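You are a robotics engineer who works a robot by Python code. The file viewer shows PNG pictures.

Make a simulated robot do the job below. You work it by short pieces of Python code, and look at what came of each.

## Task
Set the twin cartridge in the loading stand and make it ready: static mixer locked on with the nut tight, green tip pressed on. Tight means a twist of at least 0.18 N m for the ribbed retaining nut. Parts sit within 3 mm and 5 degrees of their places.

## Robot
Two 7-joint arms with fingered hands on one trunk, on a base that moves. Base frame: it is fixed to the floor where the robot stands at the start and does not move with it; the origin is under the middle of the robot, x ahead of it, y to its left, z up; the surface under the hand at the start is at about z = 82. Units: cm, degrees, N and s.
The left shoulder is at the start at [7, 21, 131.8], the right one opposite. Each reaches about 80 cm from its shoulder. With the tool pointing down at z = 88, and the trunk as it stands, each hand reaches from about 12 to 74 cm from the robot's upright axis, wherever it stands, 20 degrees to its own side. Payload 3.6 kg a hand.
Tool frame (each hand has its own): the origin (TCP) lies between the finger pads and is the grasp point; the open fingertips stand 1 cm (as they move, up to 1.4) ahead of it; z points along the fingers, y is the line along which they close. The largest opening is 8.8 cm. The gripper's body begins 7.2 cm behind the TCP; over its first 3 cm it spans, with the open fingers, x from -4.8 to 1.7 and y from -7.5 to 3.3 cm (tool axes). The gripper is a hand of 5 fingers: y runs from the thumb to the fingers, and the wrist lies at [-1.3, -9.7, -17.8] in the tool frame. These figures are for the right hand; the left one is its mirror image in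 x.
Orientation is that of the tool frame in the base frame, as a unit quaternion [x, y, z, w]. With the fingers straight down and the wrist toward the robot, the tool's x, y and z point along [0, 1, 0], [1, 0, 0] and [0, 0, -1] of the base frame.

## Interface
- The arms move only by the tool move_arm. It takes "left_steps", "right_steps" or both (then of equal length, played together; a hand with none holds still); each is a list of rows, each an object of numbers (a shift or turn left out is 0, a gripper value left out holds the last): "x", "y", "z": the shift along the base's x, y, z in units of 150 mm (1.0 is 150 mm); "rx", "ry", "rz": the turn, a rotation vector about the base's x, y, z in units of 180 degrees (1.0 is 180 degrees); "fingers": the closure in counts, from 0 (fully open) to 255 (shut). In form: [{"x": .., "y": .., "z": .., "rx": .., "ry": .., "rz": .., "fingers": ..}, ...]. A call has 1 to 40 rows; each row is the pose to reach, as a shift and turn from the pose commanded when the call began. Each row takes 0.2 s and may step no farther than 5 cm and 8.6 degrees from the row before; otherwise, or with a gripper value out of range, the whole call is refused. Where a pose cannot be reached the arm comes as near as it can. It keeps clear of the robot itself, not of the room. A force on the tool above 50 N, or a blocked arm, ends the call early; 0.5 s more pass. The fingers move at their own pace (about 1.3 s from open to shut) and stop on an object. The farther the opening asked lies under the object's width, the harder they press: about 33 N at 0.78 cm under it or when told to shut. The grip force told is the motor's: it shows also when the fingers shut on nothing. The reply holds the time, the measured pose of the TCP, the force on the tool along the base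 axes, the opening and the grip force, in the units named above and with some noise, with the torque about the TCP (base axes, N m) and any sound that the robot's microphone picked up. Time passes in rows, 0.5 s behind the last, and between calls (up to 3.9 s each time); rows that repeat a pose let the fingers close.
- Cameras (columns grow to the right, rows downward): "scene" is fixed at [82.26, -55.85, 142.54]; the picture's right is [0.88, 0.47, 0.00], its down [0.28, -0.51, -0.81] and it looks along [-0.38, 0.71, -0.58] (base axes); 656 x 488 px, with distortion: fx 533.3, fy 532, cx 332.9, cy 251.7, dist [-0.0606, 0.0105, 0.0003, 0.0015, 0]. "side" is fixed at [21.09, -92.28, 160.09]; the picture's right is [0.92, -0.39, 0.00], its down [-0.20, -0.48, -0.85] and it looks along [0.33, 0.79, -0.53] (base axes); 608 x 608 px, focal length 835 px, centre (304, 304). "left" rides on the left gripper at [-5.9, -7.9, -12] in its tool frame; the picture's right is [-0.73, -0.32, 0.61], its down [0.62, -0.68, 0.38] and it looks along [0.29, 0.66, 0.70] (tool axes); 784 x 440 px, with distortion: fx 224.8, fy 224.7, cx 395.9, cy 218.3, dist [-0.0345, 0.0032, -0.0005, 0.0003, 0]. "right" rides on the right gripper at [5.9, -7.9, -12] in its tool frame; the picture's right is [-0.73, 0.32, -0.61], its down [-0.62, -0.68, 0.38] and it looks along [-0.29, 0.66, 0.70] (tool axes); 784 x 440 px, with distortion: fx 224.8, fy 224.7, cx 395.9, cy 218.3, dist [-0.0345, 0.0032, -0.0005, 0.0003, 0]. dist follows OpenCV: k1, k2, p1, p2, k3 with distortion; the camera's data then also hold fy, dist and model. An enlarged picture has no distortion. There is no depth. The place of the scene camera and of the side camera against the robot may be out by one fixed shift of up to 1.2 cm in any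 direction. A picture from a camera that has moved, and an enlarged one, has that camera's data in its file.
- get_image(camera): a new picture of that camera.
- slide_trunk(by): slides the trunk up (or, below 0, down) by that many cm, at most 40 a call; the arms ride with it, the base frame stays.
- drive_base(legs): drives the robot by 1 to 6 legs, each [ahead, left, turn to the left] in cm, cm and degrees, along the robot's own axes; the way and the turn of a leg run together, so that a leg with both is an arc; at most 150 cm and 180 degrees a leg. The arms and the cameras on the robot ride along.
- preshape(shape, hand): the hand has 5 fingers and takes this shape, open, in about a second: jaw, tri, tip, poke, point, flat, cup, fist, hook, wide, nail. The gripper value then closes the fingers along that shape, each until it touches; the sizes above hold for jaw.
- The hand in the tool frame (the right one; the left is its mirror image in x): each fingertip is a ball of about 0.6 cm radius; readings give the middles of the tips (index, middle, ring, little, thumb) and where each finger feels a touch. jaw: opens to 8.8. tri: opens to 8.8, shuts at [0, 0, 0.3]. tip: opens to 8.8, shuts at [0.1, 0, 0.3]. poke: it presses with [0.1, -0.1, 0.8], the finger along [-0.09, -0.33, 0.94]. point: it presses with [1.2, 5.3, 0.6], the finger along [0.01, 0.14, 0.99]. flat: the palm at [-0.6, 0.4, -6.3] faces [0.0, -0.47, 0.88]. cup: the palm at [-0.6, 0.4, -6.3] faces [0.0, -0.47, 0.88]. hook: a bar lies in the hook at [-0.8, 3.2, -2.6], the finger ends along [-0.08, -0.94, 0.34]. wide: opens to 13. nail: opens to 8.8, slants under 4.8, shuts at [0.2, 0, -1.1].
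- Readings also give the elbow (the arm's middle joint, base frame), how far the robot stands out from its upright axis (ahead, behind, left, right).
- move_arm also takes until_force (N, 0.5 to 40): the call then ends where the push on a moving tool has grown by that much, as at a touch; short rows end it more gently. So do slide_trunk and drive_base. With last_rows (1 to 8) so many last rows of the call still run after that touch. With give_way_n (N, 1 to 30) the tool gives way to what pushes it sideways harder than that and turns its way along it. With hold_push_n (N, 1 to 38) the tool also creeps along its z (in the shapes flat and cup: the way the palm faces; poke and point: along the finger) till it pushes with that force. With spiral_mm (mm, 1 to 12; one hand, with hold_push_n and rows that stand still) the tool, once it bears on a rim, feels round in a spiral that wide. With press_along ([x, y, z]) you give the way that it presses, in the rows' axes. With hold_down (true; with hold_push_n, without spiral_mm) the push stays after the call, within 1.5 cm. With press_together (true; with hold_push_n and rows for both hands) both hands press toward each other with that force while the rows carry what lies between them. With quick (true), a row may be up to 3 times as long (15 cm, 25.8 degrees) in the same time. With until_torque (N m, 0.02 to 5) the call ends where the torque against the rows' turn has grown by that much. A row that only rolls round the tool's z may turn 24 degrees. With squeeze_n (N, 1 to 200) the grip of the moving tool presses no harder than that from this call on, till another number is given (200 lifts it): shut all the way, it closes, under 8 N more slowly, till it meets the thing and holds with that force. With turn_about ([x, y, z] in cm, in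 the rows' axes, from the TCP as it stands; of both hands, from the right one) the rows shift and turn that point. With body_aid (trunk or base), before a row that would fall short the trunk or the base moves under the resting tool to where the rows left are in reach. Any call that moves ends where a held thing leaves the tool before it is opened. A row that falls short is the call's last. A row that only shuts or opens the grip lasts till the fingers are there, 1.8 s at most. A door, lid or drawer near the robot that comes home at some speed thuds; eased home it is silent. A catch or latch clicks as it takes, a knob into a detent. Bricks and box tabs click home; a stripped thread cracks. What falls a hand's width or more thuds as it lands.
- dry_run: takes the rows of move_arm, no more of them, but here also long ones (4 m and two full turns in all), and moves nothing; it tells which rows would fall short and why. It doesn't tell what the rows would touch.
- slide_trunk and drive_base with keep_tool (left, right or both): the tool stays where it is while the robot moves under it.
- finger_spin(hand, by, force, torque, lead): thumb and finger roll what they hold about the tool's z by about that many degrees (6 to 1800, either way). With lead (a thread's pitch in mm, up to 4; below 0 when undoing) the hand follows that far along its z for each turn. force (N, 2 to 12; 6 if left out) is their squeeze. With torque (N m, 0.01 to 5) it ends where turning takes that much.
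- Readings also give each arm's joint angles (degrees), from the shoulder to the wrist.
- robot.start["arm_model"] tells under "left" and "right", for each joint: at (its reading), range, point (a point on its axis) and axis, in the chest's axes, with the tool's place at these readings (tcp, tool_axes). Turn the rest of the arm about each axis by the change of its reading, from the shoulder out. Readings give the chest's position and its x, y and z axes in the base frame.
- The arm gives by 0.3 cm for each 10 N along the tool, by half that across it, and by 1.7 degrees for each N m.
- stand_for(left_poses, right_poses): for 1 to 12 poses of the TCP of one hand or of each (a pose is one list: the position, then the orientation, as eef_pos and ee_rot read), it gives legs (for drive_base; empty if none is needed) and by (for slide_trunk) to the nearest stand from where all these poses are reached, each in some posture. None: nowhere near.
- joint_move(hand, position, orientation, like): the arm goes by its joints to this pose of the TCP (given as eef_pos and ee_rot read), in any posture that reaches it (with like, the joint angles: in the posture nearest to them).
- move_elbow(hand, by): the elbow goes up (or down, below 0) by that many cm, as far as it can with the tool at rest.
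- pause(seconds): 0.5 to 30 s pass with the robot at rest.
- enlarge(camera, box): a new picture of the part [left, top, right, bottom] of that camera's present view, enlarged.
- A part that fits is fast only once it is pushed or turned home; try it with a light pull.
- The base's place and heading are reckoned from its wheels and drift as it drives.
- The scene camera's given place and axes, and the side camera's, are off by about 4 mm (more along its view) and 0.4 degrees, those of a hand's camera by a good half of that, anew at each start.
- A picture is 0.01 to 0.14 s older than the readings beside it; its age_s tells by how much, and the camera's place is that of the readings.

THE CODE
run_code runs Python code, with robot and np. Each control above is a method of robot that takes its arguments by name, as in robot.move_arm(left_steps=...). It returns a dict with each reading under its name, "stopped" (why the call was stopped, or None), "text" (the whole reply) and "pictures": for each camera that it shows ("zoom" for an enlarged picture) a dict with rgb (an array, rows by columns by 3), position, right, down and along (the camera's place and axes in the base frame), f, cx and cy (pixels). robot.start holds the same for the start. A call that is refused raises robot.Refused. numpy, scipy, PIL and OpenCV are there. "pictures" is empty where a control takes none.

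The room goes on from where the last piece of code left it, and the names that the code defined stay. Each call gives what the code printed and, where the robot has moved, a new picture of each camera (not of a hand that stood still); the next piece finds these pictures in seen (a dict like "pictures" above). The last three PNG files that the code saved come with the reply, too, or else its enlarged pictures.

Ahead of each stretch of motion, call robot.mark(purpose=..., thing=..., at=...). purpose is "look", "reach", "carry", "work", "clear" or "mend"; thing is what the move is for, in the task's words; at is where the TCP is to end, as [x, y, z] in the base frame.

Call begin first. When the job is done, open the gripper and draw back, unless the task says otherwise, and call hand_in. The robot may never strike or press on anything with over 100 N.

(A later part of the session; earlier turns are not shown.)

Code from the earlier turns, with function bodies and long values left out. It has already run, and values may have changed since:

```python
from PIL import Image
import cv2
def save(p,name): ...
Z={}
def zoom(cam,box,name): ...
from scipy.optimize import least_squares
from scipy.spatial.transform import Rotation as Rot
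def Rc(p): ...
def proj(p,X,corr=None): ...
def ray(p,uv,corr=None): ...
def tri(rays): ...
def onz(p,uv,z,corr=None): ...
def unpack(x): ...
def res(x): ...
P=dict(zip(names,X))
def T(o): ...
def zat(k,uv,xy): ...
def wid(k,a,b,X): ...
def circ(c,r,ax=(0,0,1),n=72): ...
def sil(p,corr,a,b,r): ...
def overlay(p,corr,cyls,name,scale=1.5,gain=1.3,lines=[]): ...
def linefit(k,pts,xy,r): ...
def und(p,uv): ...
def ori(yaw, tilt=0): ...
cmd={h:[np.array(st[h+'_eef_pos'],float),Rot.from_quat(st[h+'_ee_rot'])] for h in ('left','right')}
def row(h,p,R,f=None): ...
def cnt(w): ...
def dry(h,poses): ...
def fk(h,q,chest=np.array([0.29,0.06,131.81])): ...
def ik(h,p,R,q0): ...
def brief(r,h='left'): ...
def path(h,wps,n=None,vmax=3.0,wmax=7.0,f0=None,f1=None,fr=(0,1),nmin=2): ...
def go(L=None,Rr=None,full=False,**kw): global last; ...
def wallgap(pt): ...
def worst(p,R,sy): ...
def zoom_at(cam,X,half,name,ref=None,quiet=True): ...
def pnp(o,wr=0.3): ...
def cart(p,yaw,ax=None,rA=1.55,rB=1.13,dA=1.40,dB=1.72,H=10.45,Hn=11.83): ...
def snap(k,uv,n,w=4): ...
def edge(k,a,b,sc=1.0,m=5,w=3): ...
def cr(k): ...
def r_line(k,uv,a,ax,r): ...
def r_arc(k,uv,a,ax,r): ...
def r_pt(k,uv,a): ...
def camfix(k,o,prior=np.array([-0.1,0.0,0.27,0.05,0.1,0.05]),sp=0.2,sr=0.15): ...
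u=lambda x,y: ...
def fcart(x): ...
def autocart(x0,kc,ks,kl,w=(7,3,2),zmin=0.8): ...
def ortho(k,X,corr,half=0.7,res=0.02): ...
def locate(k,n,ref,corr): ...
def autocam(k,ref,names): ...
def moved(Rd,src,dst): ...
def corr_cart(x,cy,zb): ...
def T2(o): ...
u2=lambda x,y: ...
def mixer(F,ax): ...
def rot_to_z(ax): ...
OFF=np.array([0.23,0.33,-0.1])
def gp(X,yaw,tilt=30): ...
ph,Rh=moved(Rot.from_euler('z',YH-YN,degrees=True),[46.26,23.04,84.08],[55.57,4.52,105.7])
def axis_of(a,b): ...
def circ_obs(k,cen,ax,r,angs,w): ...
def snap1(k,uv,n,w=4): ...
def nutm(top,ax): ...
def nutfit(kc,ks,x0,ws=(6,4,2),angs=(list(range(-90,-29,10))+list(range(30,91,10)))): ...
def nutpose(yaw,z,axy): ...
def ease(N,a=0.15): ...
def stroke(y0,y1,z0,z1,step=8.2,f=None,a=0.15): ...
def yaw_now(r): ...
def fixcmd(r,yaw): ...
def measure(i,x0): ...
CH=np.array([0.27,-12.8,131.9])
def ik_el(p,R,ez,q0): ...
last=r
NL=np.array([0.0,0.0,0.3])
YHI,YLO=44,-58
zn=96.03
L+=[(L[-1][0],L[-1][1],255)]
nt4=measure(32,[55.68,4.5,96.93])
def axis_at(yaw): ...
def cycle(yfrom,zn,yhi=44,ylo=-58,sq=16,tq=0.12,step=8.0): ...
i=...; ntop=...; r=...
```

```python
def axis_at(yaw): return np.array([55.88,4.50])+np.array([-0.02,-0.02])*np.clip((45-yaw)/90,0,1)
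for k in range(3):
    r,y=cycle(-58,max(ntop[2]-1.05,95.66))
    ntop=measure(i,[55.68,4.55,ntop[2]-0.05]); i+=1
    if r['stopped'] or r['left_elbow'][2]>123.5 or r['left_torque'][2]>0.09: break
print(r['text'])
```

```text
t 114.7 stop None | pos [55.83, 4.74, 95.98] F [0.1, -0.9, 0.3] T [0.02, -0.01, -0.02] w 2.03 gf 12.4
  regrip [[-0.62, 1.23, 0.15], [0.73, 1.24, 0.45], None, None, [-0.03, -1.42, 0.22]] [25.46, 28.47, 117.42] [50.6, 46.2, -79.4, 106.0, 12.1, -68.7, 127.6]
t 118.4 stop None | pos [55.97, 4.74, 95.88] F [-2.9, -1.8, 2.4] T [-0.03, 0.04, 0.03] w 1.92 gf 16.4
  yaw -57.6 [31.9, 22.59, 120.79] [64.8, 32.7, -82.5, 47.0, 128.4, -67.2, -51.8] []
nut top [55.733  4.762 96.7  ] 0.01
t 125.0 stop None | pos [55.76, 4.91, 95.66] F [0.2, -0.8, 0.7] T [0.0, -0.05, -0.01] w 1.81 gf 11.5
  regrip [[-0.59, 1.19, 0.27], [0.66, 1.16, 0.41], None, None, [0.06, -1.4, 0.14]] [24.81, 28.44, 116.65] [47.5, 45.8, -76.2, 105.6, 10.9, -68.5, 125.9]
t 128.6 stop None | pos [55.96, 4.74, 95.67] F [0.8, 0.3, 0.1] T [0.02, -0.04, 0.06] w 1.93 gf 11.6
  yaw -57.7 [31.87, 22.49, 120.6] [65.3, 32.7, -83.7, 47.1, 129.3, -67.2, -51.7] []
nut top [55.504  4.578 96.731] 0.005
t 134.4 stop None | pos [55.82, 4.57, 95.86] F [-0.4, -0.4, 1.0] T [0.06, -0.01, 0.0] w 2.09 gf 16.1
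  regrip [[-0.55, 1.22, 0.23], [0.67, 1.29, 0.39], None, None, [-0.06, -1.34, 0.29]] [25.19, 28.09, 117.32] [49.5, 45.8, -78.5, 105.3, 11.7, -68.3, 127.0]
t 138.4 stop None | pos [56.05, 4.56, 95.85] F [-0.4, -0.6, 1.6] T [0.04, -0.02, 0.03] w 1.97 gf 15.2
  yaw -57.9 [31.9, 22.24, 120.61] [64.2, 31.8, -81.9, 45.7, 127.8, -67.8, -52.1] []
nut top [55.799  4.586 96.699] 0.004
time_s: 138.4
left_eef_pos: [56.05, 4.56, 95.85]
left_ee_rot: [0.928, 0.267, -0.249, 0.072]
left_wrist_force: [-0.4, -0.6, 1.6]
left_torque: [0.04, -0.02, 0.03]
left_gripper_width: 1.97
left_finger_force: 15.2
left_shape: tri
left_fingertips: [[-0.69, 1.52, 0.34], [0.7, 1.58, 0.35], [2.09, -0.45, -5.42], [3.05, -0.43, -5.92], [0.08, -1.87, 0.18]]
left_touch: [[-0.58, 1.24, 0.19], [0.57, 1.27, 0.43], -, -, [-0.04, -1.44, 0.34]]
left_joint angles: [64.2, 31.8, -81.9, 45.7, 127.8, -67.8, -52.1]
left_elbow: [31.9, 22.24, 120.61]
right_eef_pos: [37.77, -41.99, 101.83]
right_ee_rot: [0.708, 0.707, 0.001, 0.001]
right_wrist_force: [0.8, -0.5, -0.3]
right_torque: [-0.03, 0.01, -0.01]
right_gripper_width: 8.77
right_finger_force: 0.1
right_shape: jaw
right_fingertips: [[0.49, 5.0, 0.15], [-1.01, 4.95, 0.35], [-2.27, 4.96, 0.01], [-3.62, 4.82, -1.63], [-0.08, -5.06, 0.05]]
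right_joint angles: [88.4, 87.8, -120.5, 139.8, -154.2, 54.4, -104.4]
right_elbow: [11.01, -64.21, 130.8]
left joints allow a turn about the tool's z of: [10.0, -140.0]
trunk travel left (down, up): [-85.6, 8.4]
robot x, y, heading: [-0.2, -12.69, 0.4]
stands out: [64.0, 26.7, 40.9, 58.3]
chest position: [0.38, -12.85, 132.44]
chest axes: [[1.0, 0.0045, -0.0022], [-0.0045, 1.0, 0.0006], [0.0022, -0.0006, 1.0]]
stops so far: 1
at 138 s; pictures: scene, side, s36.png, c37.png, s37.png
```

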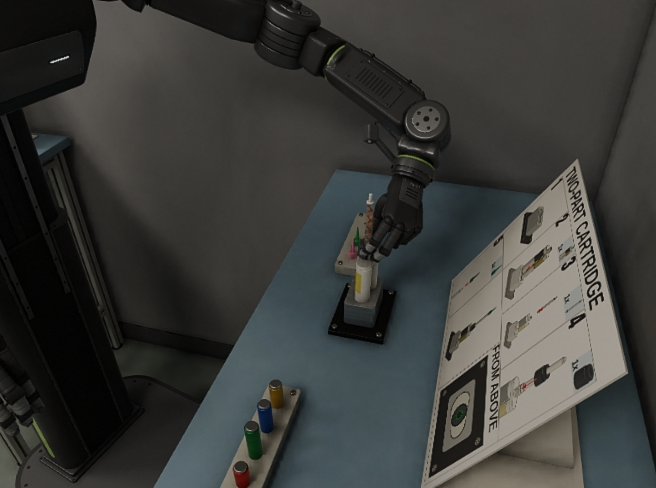

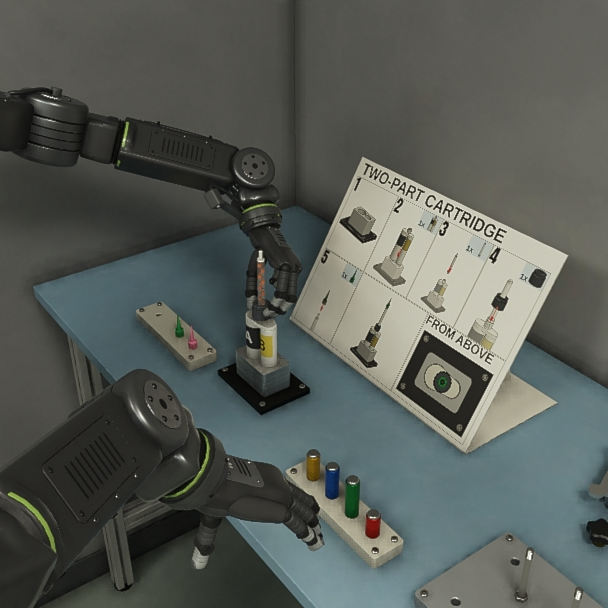

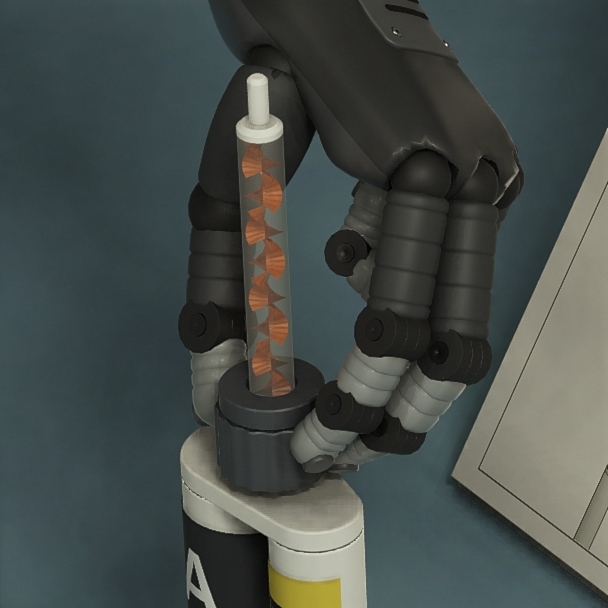

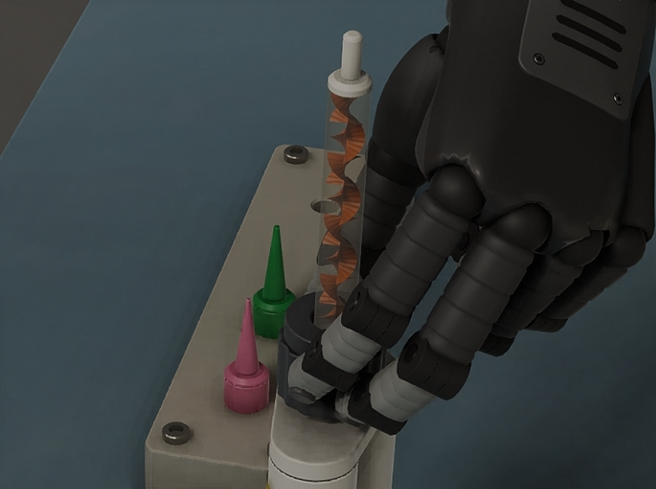

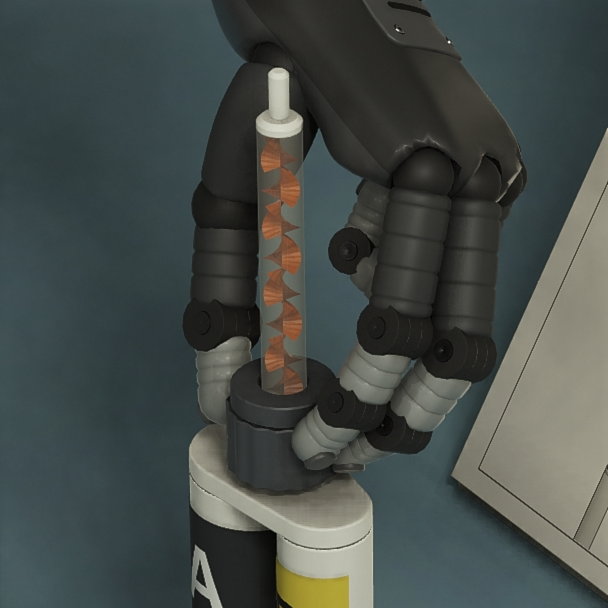

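```python
for k in range(3):
    r,y=cycle(-58,95.64)
    ntop=measure(i,[55.68,4.55,ntop[2]-0.05]); i+=1
    if r['stopped'] or r['left_elbow'][2]>123.5 or r['left_torque'][2]>0.09: break
print(r['text'])
```

```text
t 144.6 stop None | pos [55.85, 4.77, 95.8] F [1.4, -0.6, -0.4] T [0.0, 0.0, -0.03] w 1.93 gf 15.8
  regrip [[-0.5, 1.2, 0.15], [0.8, 1.19, 0.4], None, None, [0.15, -1.43, 0.22]] [24.97, 28.3, 117.42] [49.7, 46.1, -78.7, 105.5, 11.8, -68.2, 126.9]
t 148.4 stop None | pos [55.93, 4.63, 95.81] F [-1.7, -0.2, -0.4] T [0.0, 0.0, 0.03] w 1.86 gf 11.0
  yaw -58.0 [31.64, 22.06, 120.83] [64.6, 32.0, -82.4, 45.8, 128.2, -68.0, -52.0] []
nut top [55.808  4.646 96.674] 0.005
t 154.5 stop None | pos [55.75, 4.69, 95.75] F [-0.2, 0.5, -0.1] T [0.01, -0.03, 0.02] w 1.92 gf 10.9
  regrip [[-0.58, 1.12, 0.29], [0.74, 1.23, 0.33], None, None, [0.05, -1.5, 0.14]] [25.11, 28.74, 117.23] [49.3, 46.0, -78.2, 105.5, 11.6, -68.2, 126.9]
t 158.2 stop None | pos [56.05, 4.73, 95.81] F [-0.3, -1.1, 1.0] T [-0.01, 0.01, 0.02] w 1.95 gf 11.5
  yaw -57.9 [31.76, 22.67, 120.86] [64.8, 32.7, -82.4, 47.1, 128.1, -67.5, -51.4] []
nut top [55.779  4.67  96.598] 0.006
t 164.6 stop None | pos [55.72, 4.62, 95.79] F [0.2, -0.9, -0.2] T [0.0, -0.02, -0.05] w 2.07 gf 11.7
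  regrip [[-0.44, 1.13, 0.19], [0.63, 1.23, 0.34], None, None, [0.09, -1.38, 0.2]] [24.66, 28.32, 116.89] [49.1, 45.8, -78.2, 105.6, 11.1, -68.7, 127.1]
t 168.0 stop stopped in row 14 (left hand): the torque grew by the amount asked; the commanded pose is now the measured one | pos [55.94, 4.74, 95.83] F [-0.3, -1.9, -0.2] T [-0.04, -0.04, 0.11] w 1.89 gf 15.3
  yaw -40.6 [28.72, 26.9, 121.22] [62.9, 42.5, -84.2, 65.2, 125.3, -48.1, -33.3] []
nut top [55.691  4.648 96.524] 0.004
time_s: 168.0
left_eef_pos: [55.94, 4.74, 95.83]
left_ee_rot: [0.878, 0.403, -0.234, 0.109]
left_wrist_force: [-0.3, -1.9, -0.2]
left_torque: [-0.04, -0.04, 0.11]
left_gripper_width: 1.89
left_finger_force: 15.3
left_shape: tri
left_fingertips: [[-0.59, 1.55, 0.22], [0.72, 1.48, 0.4], [2.12, -0.36, -5.46], [3.14, -0.45, -5.91], [-0.02, -1.87, 0.22]]
left_touch: [[-0.68, 1.09, 0.2], [0.69, 1.21, 0.48], -, -, [-0.01, -1.51, 0.23]]
left_joint angles: [62.9, 42.5, -84.2, 65.2, 125.3, -48.1, -33.3]
left_elbow: [28.72, 26.9, 121.22]
right_eef_pos: [37.67, -42.01, 101.84]
right_ee_rot: [0.708, 0.707, 0.001, 0.001]
right_wrist_force: [0.1, 0.6, -0.9]
right_torque: [-0.02, 0.0, 0.01]
right_gripper_width: 8.77
right_finger_force: 0.1
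right_shape: jaw
right_fingertips: [[0.49, 5.0, 0.15], [-1.01, 4.95, 0.35], [-2.27, 4.96, 0.01], [-3.62, 4.82, -1.63], [-0.08, -5.06, 0.05]]
right_joint angles: [88.9, 88.2, -120.1, 140.2, -153.2, 54.8, -105.1]
right_elbow: [10.88, -64.5, 130.77]
left joints allow a turn about the tool's z of: [30.0, -130.0]
trunk travel left (down, up): [-85.6, 8.4]
robot x, y, heading: [-0.2, -12.69, 0.4]
stands out: [62.7, 26.7, 46.0, 58.3]
chest position: [0.31, -12.77, 132.01]
chest axes: [[1.0, 0.0045, -0.0015], [-0.0045, 1.0, 0.0004], [0.0015, -0.0004, 1.0]]
stops so far: 1
stopped in row 14 (left hand): the torque grew by the amount asked; the commanded pose is now the measured one
at 168 s; pictures: scene, left, side, s39.png, c40.png, s40.png
```

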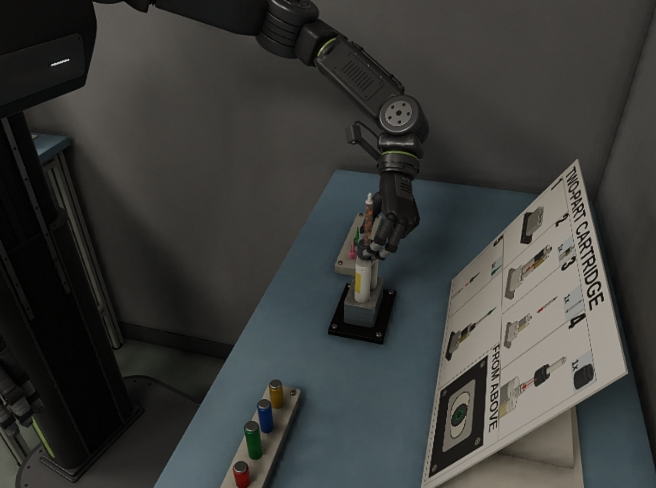

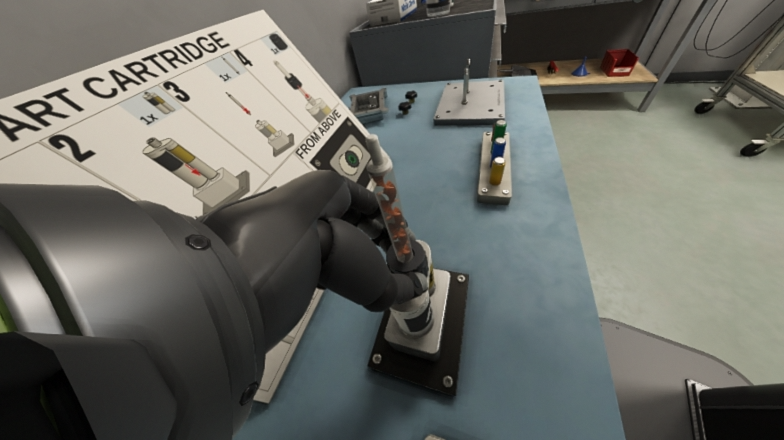

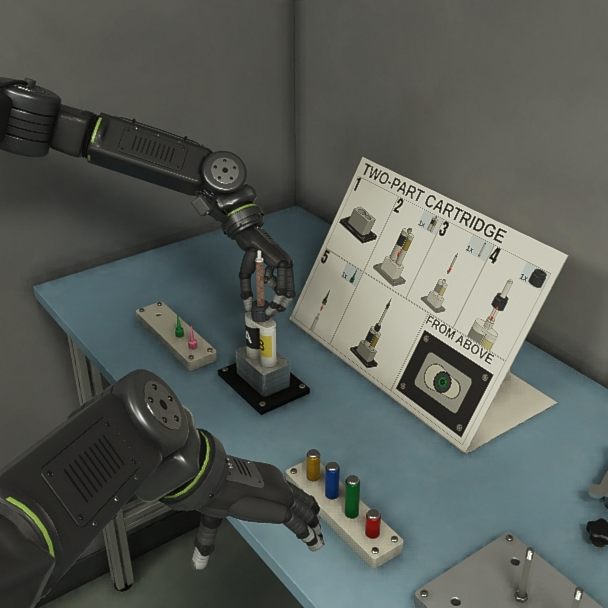

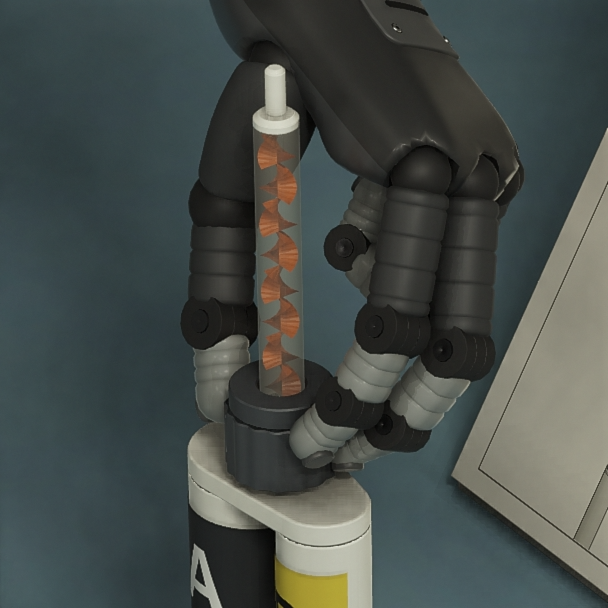

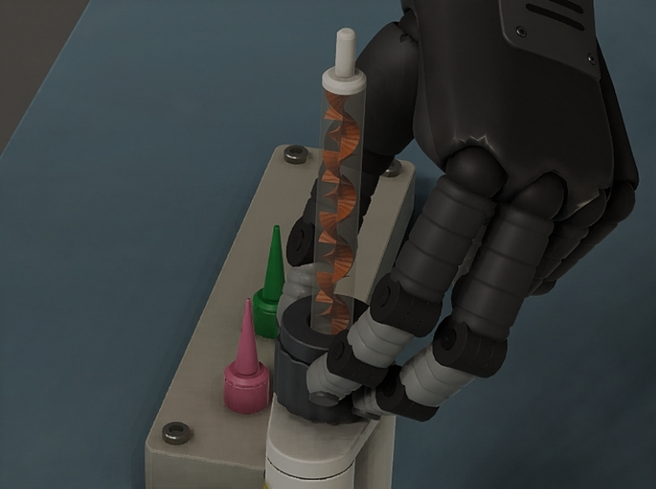

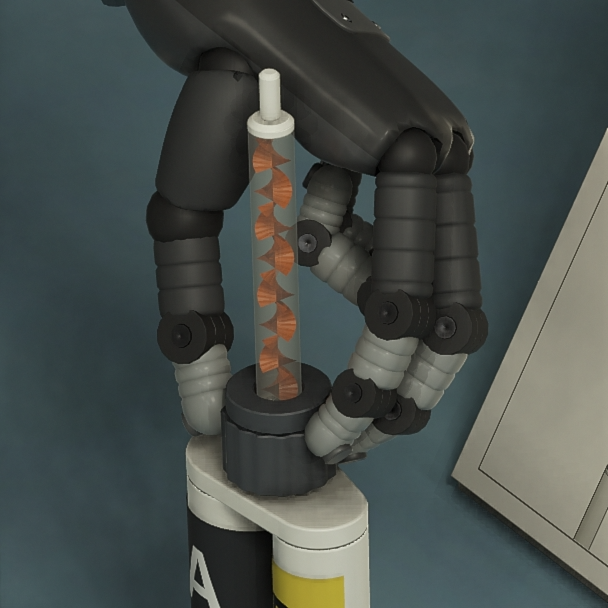

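```python
def turn_rel(degs):
    p,R=cmd['left']; c=p+R.apply(NL); out=[]
    for d in degs:
        Rd=Rot.from_euler('z',-d,degrees=True); out.append((c+Rd.apply(p-c),Rd*R,255))
    return out
def tq_axis(r):
    off=-Rot.from_quat(r['left_ee_rot']).apply(NL); return r['left_torque'][2]+np.cross(off/100,r['left_wrist_force'])[2]
robot.mark(purpose='work',thing='ribbed retaining nut',at=list(cmd['left'][0]))
r=go(turn_rel([0,1.5]+list(np.arange(3,21.1,1.5))),until_torque=0.14,squeeze_n=28)
print(yaw_now(r),tq_axis(r),r['left_fingertips'],r.get('left_touch')); print(r['text'][-420:])
ntop=measure(i,[55.68,4.6,96.5]); i+=1
```

```text
t 173.3 stop stopped in row 15 (left hand): the torque grew by the amount asked; the commanded pose is now the measured one | pos [56.16, 4.58, 95.78] F [-1.4, -0.6, 4.0] T [-0.05, -0.06, 0.2] w 1.51 gf 28.1
-59.833888713210314 0.2003184152636857 [[-0.55, 1.4, 0.31], [0.82, 1.42, 0.36], [2.12, -0.36, -5.46], [3.14, -0.45, -5.91], [-0.06, -1.83, 0.28]] [[-0.62, 1.19, 0.27], [0.69, 1.14, 0.75], None, None, [-0.1, -1.45, 0.25]]
low a turn about the tool's z of: [10.0, -140.0]
trunk travel left (down, up): [-85.6, 8.4]
robot x, y, heading: [-0.2, -12.69, 0.4]
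stands out: [64.1, 26.7, 40.5, 58.3]
chest position: [0.33, -12.82, 132.01]
chest axes: [[1.0, 0.0045, -0.0017], [-0.0045, 1.0, 0.0008], [0.0017, -0.0008, 1.0]]
stops so far: 1
stopped in row 15 (left hand): the torque grew by the amount asked; the commanded pose is now the measured one
nut top [55.665  4.568 96.517] 0.005
at 173 s; pictures: scene, left, side, c41.png, s41.png
```

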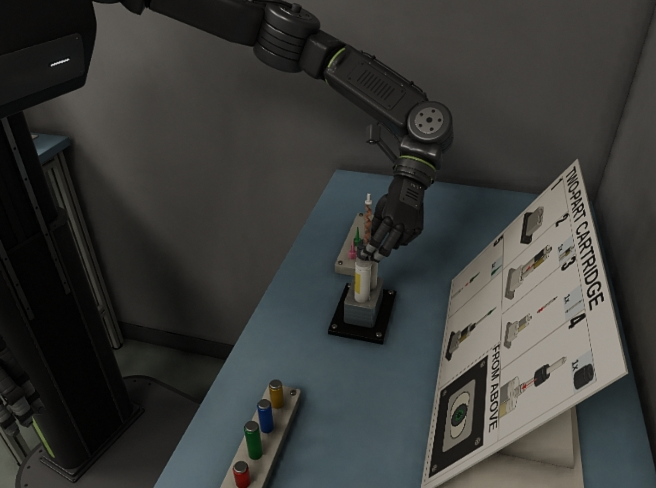

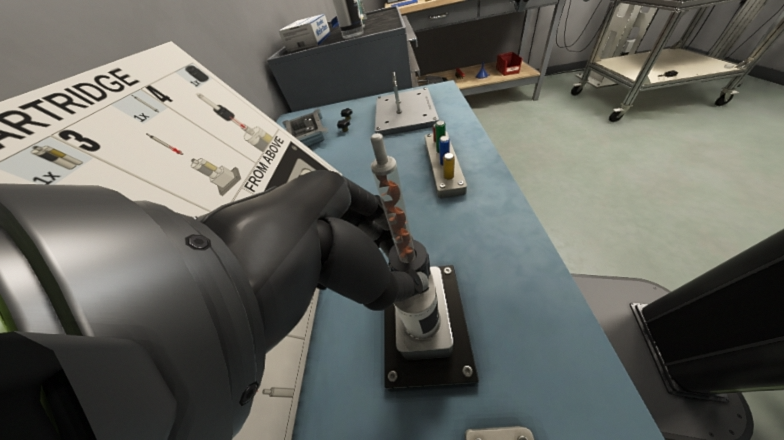

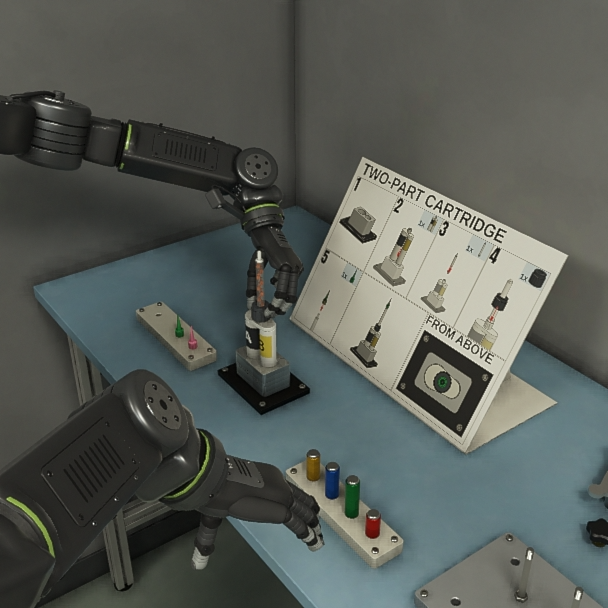

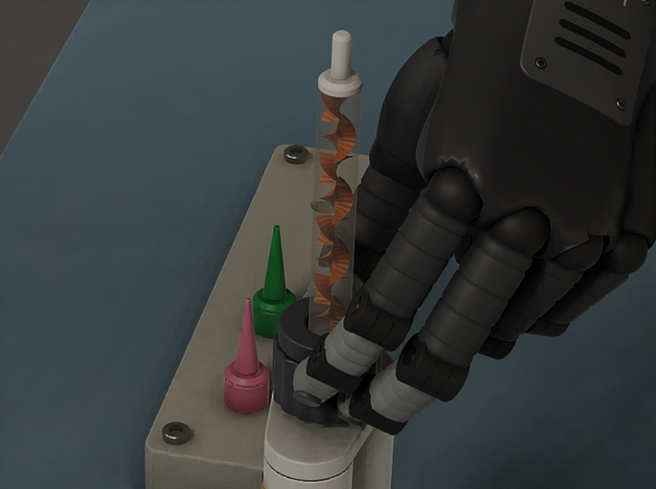

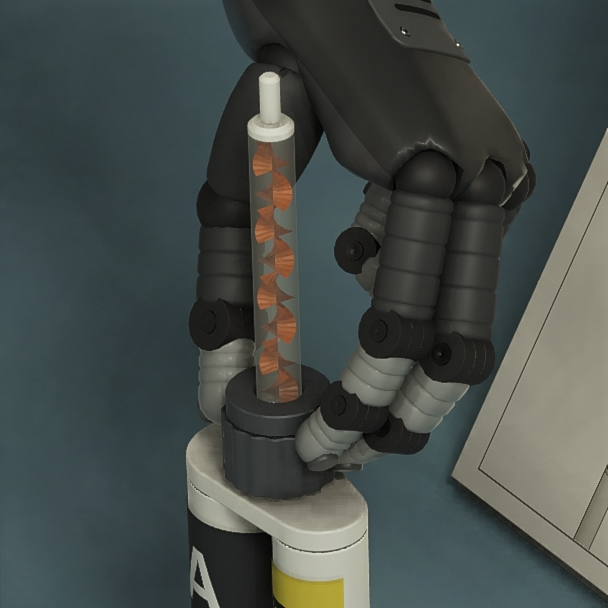

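```python
zn=95.78; YT=22
robot.mark(purpose='reach',thing='ribbed retaining nut',at=list(nutpose(YT,zn,axis_at(YT))[0]))
z0=(cmd['left'][0]+cmd['left'][1].apply(NL))[2]
cmd['left']=[np.array(last['left_eef_pos']),Rot.from_quat(last['left_ee_rot'])]
L=[(cmd['left'][0],cmd['left'][1],cnt(3.9))]+stroke(-59.8,YT,z0+0.05,zn,f=cnt(3.9),a=0.12,step=8.2)
L+=[(L[-1][0],L[-1][1],255)]*3
r=go(L,squeeze_n=28); print(r['left_fingertips'],r.get('left_touch'),r.get('left_mean force'))
robot.mark(purpose='work',thing='ribbed retaining nut',at=list(cmd['left'][0]))
r=go(turn_rel(list(np.arange(1.5,57,1.5))),until_torque=0.26)
print(yaw_now(r),tq_axis(r),r['left_fingertips'],r.get('left_touch')); print(r['text'][-420:])
zoom_at('left',[55.6,4.5,97],70,'l42')
ntop=measure(i,[55.68,4.6,96.5]); i+=1
```

```text
t 179.0 stop None | pos [55.79, 4.83, 95.97] F [0.0, 0.3, 0.0] T [0.02, -0.08, 0.04] w 1.59 gf 27.9
[[-0.7, 1.53, 0.3], [0.36, 1.58, 0.28], [2.13, -0.59, -5.18], [3.04, -0.78, -5.73], [-0.09, -1.68, 0.33]] [[-0.44, 1.23, 0.37], [0.29, 1.35, 0.48], None, None, [-0.03, -1.35, 0.27]] [-0.11, 0.37, 0.66]
t 186.8 stop stopped in row 23 (left hand): the torque grew by the amount asked; the commanded pose is now the measured one | pos [55.93, 4.58, 96.06] F [-3.3, -4.7, 2.8] T [0.0, 0.0, 0.18] w 1.58 gf 27.5
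-9.023463294344731 0.18383822516664786 [[-0.74, 1.18, 0.22], [0.83, 1.63, 0.26], [2.16, -0.24, -5.41], [3.13, -0.49, -5.89], [0.09, -1.62, 0.2]] [[-0.54, 0.91, 0.2], [0.71, 1.26, 0.28], None, None, [0.15, -1.31, 0.13]]
 allow a turn about the tool's z of: [0.0, 0.0]
trunk travel left (down, up): [-85.4, 8.6]
robot x, y, heading: [-0.21, -12.69, 0.4]
stands out: [61.1, 26.7, 50.4, 58.4]
chest position: [0.09, -13.03, 131.78]
chest axes: [[1.0, 0.0045, -0.0011], [-0.0045, 1.0, 0.0017], [0.0011, -0.0016, 1.0]]
stops so far: 1
stopped in row 23 (left hand): the torque grew by the amount asked; the commanded pose is now the measured one
nut top [55.7    4.731 96.564] 0.005
at 187 s; pictures: scene, left, side, l42.png, c42.png, s42.png
```

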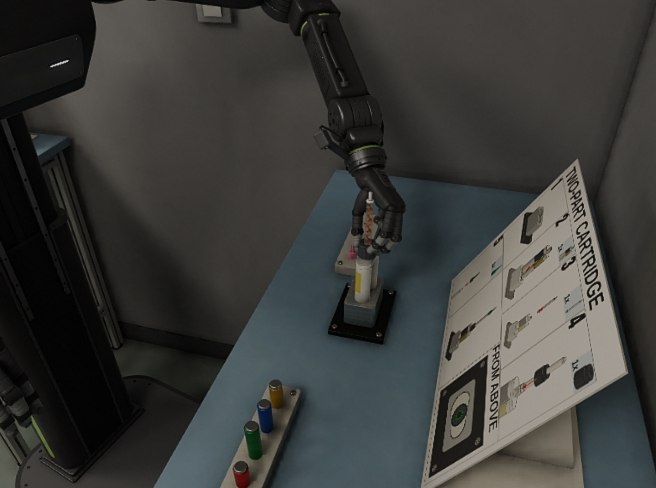

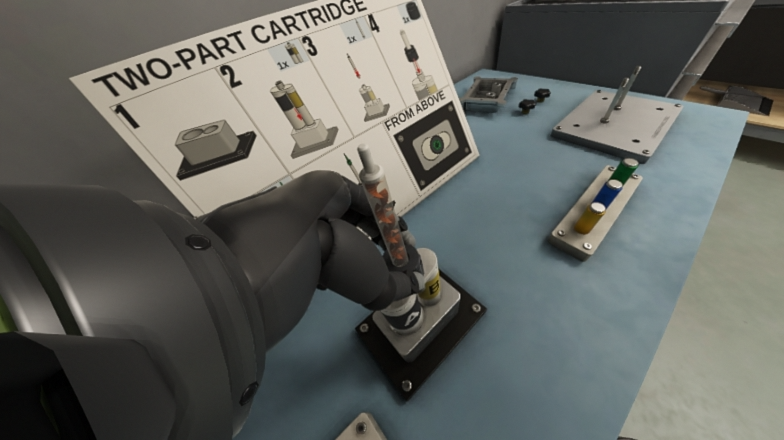

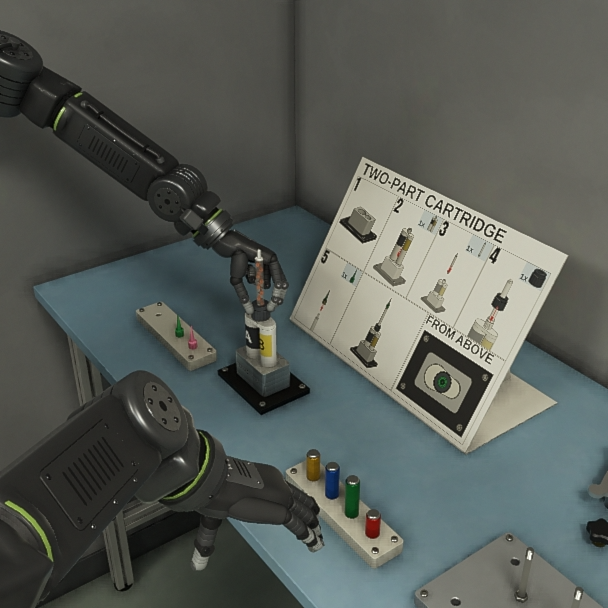

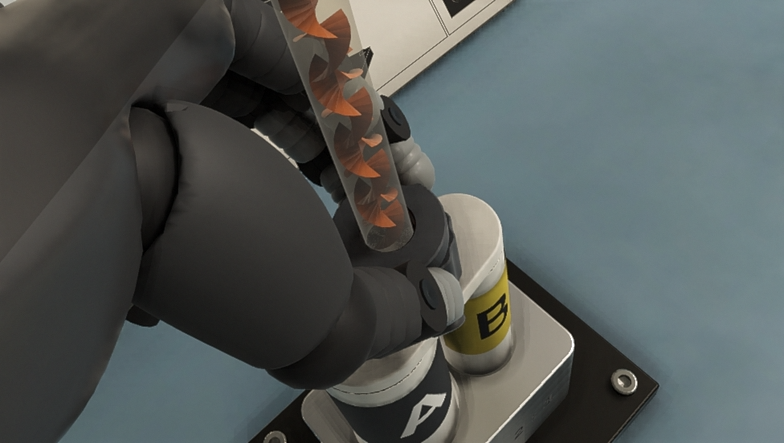

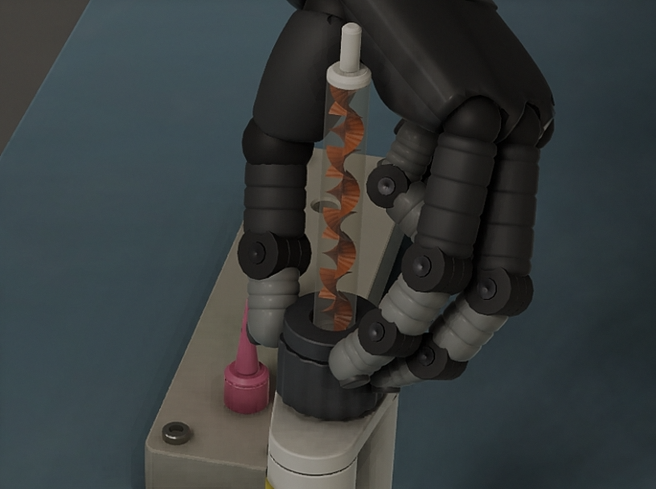

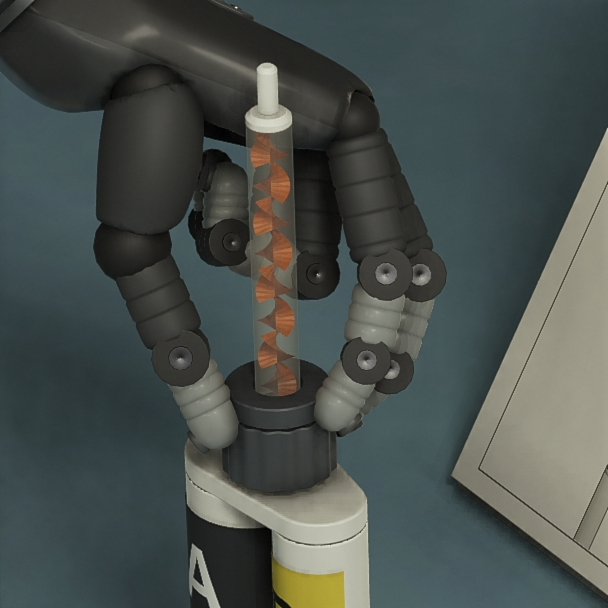

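```python
print(last['left_joint angles'],last['left_elbow'])
# unwrap the ribbed band as the side camera sees it, before and after the last stroke
def band(k,top,dz=(1.3,2.0)):
    th=np.radians(np.arange(-170,-50,0.5)); zz=np.linspace(*dz,14)
    pts=np.stack([top[0]+1.37*np.cos(th)[None]+0*zz[:,None],top[1]+1.37*np.sin(th)[None]+0*zz[:,None],top[2]-zz[:,None]+0*th[None]],-1)
    uv=proj(Z[k],pts,cr(k)).astype(np.float32); return cv2.remap(np.asarray(Z[k]['rgb']).astype(np.float32).mean(2),uv[...,0],uv[...,1],cv2.INTER_LINEAR)
B=[band('s40',[55.691,4.648,96.524],(0.3,2.4)),band('s41',[55.665,4.568,96.517],(0.3,2.4)),band('s42',[55.7,4.731,96.564],(0.3,2.4))]
im=np.vstack([cv2.resize(np.clip((b-25)*4,0,255),(960,220),interpolation=cv2.INTER_CUBIC) for b in B]); Image.fromarray(np.clip(im,0,255).astype(np.uint8)).save('band.png')
print(dry('left',turn_rel([3,6,9])).split('left fingertips')[0])
```

```text
[78.4, 51.0, -112.9, 89.6, 83.5, -11.8, 42.0] [27.6, 30.44, 126.57]
every row is in reach
at 187 s; pictures: scene, side, band.png
```

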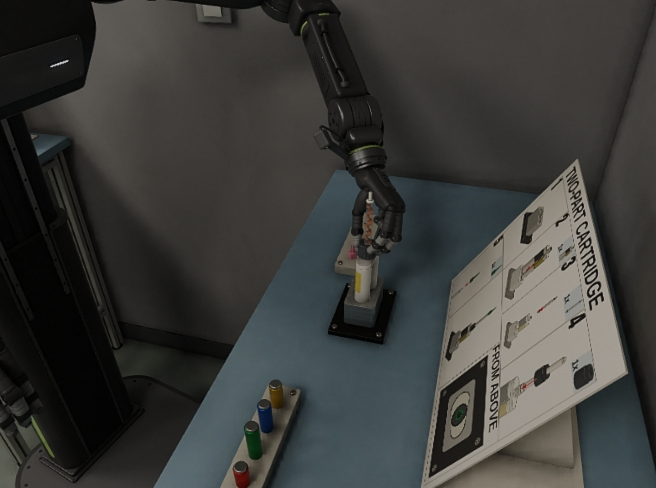

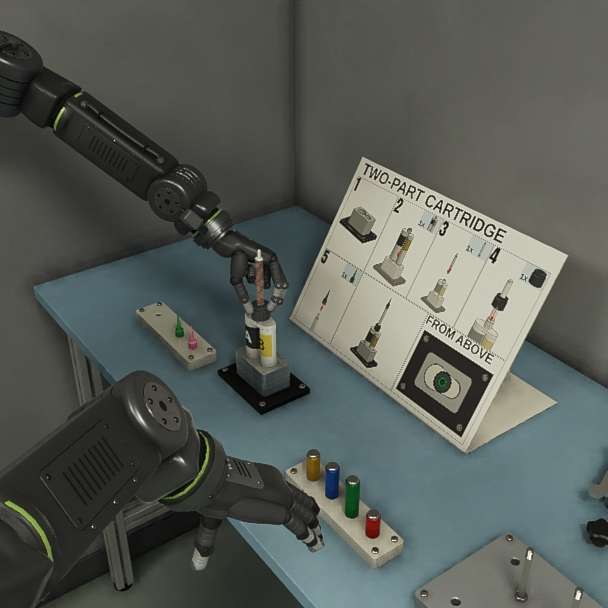

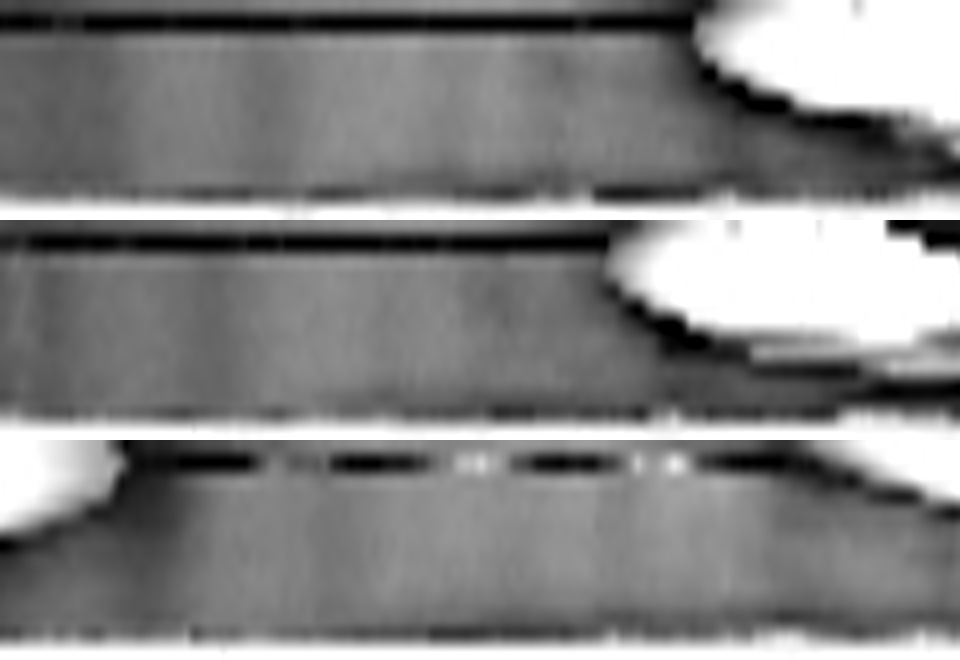

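```python
Xk,e=T2({'s20':(177,97),'c17':(301,22)}); print('middle knuckle in tool',Rh.inv().apply(Xk-(ph-OFF)),e)
p0,R0_=cmd['left']; W2=np.array([51.5,13.5,97.0]); YG=12; Rg=ori(YG,16)
robot.mark(purpose='clear',thing='ribbed retaining nut',at=list(W2))
L=[(p0,R0_,cnt(4.4))]+path('left',[(p0+[0.2,2.8,1.0],R0_),(W2,ori(8,20))],vmax=2.2)
r=go(L); print(r['left_elbow'],r['left_joint angles'])
zoom_at('scene',[55.6,4.5,99],42,'c43');zoom_at('side',[55.6,4.5,99],51,'s43')
print(nutfit('c43','s43',[55.65,4.5,96.5]))
zoom_at('left',[55.6,4.5,97],70,'l43')
GG=np.array([*P['green'][:2],84.8])-Rg.apply([0,0,0.3])+OFF
print(dry('left',[(GG+[0,0,6],Rg),(GG,Rg),(GG+[0,0,6],Rg),([55.8,8,107.5],Rg),([55.8,4.8,106.8],Rg),([55.8,4.8,104.3],Rg)]).split('left fingertips')[0])
```

```text
middle knuckle in tool [ 0.613 -0.118 -3.5  ] [array([0.4, 2.3]), array([ 0.6, -2.2])]
t 190.5 stop None | pos [51.53, 13.61, 96.8] F [0.5, -1.2, -0.4] T [-0.01, 0.02, 0.02] w 4.41 gf 0.1
[20.3, 35.35, 126.76] [72.3, 67.7, -103.5, 107.9, 36.3, -31.6, 85.6]
(array([55.599,  4.473, 96.514]), np.float64(0.009950213027166189))
every row is in reach
at 191 s; pictures: scene, left, side, c43.png, s43.png, l43.png
```

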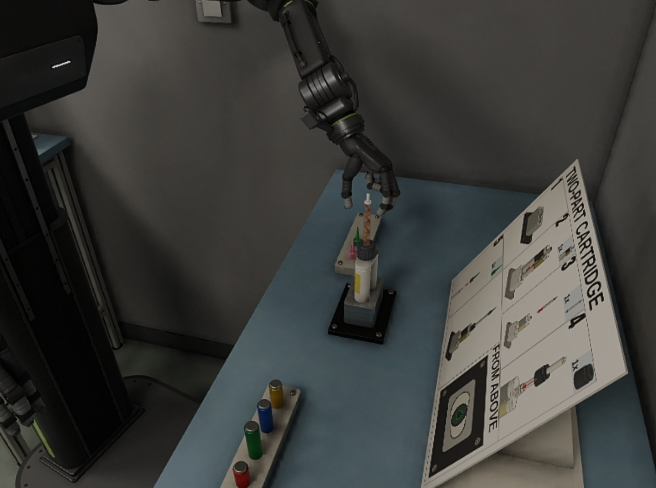

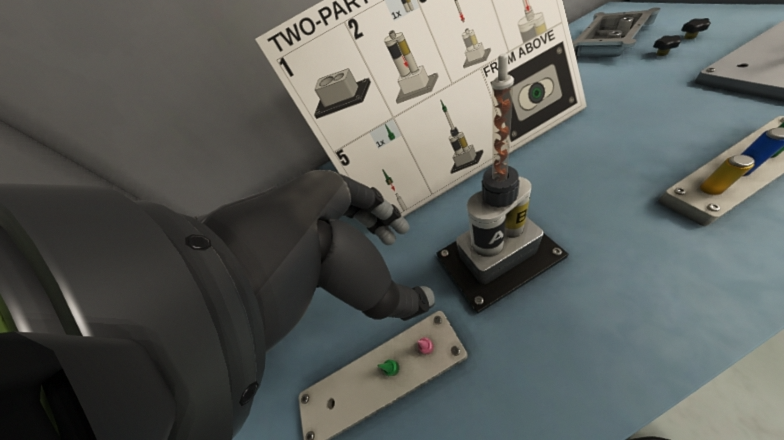

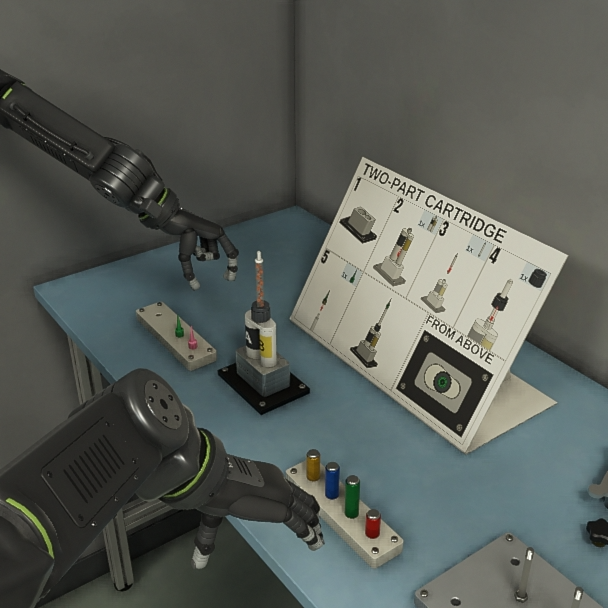

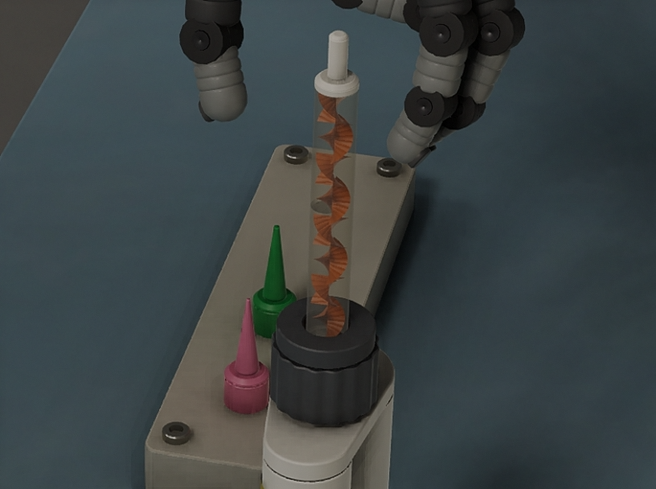

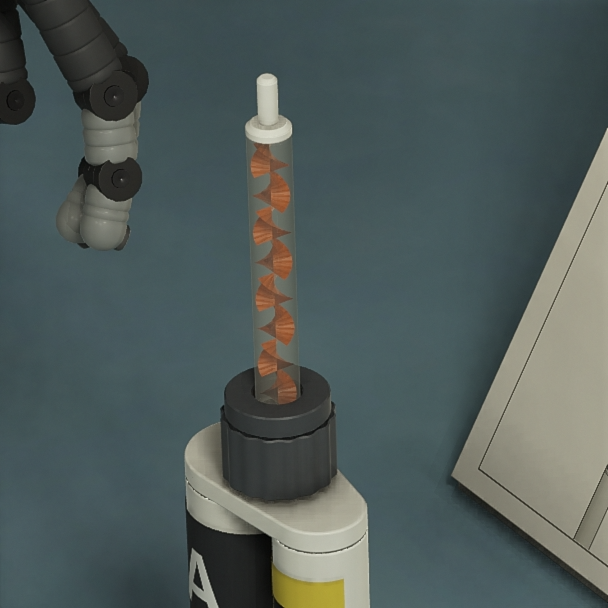

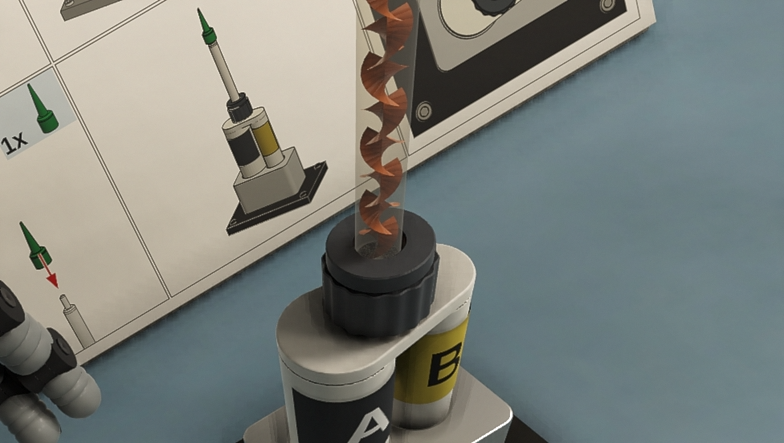

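```python
OFF=np.array([0.32,0.22,-0.03])
GG=np.array([*P['green'][:2],84.85])-Rg.apply([0,0,0.3])+OFF
robot.mark(purpose='reach',thing='green tip',at=list(GG))
r=robot.preshape(shape='tip',hand='left')
L=path('left',[(GG+[0.8,-1.0,6.8],Rg),(GG+[0,0,3.6],Rg),(GG,Rg)],vmax=1.8,f0=0,f1=cnt(3.2),fr=(0,0.5))
r=go(L); print(r['left_fingertips'],r['left_elbow'],r['left_joint angles'])
zoom_at('left',[47.2,18,85.5],62,'l44'); zoom_at('scene',[46.9,19.8,86.5],42,'c44');zoom_at('side',[46.9,19.8,86.5],51,'s44')
```

```text
t 194.3 stop None | pos [47.35, 20.22, 84.96] F [0.1, -1.0, -0.2] T [-0.02, 0.0, -0.01] w 3.01 gf 0.1
[[0.03, 2.14, 0.4], [0.66, -0.28, -4.03], [2.12, -0.58, -4.57], [3.1, -0.65, -5.21], [0.03, -2.34, 0.27]] [18.18, 34.81, 122.12] [51.0, 66.0, -98.8, 94.2, 7.6, -22.6, 105.8]
at 194 s; pictures: scene, left, side, l44.png, c44.png, s44.png
```

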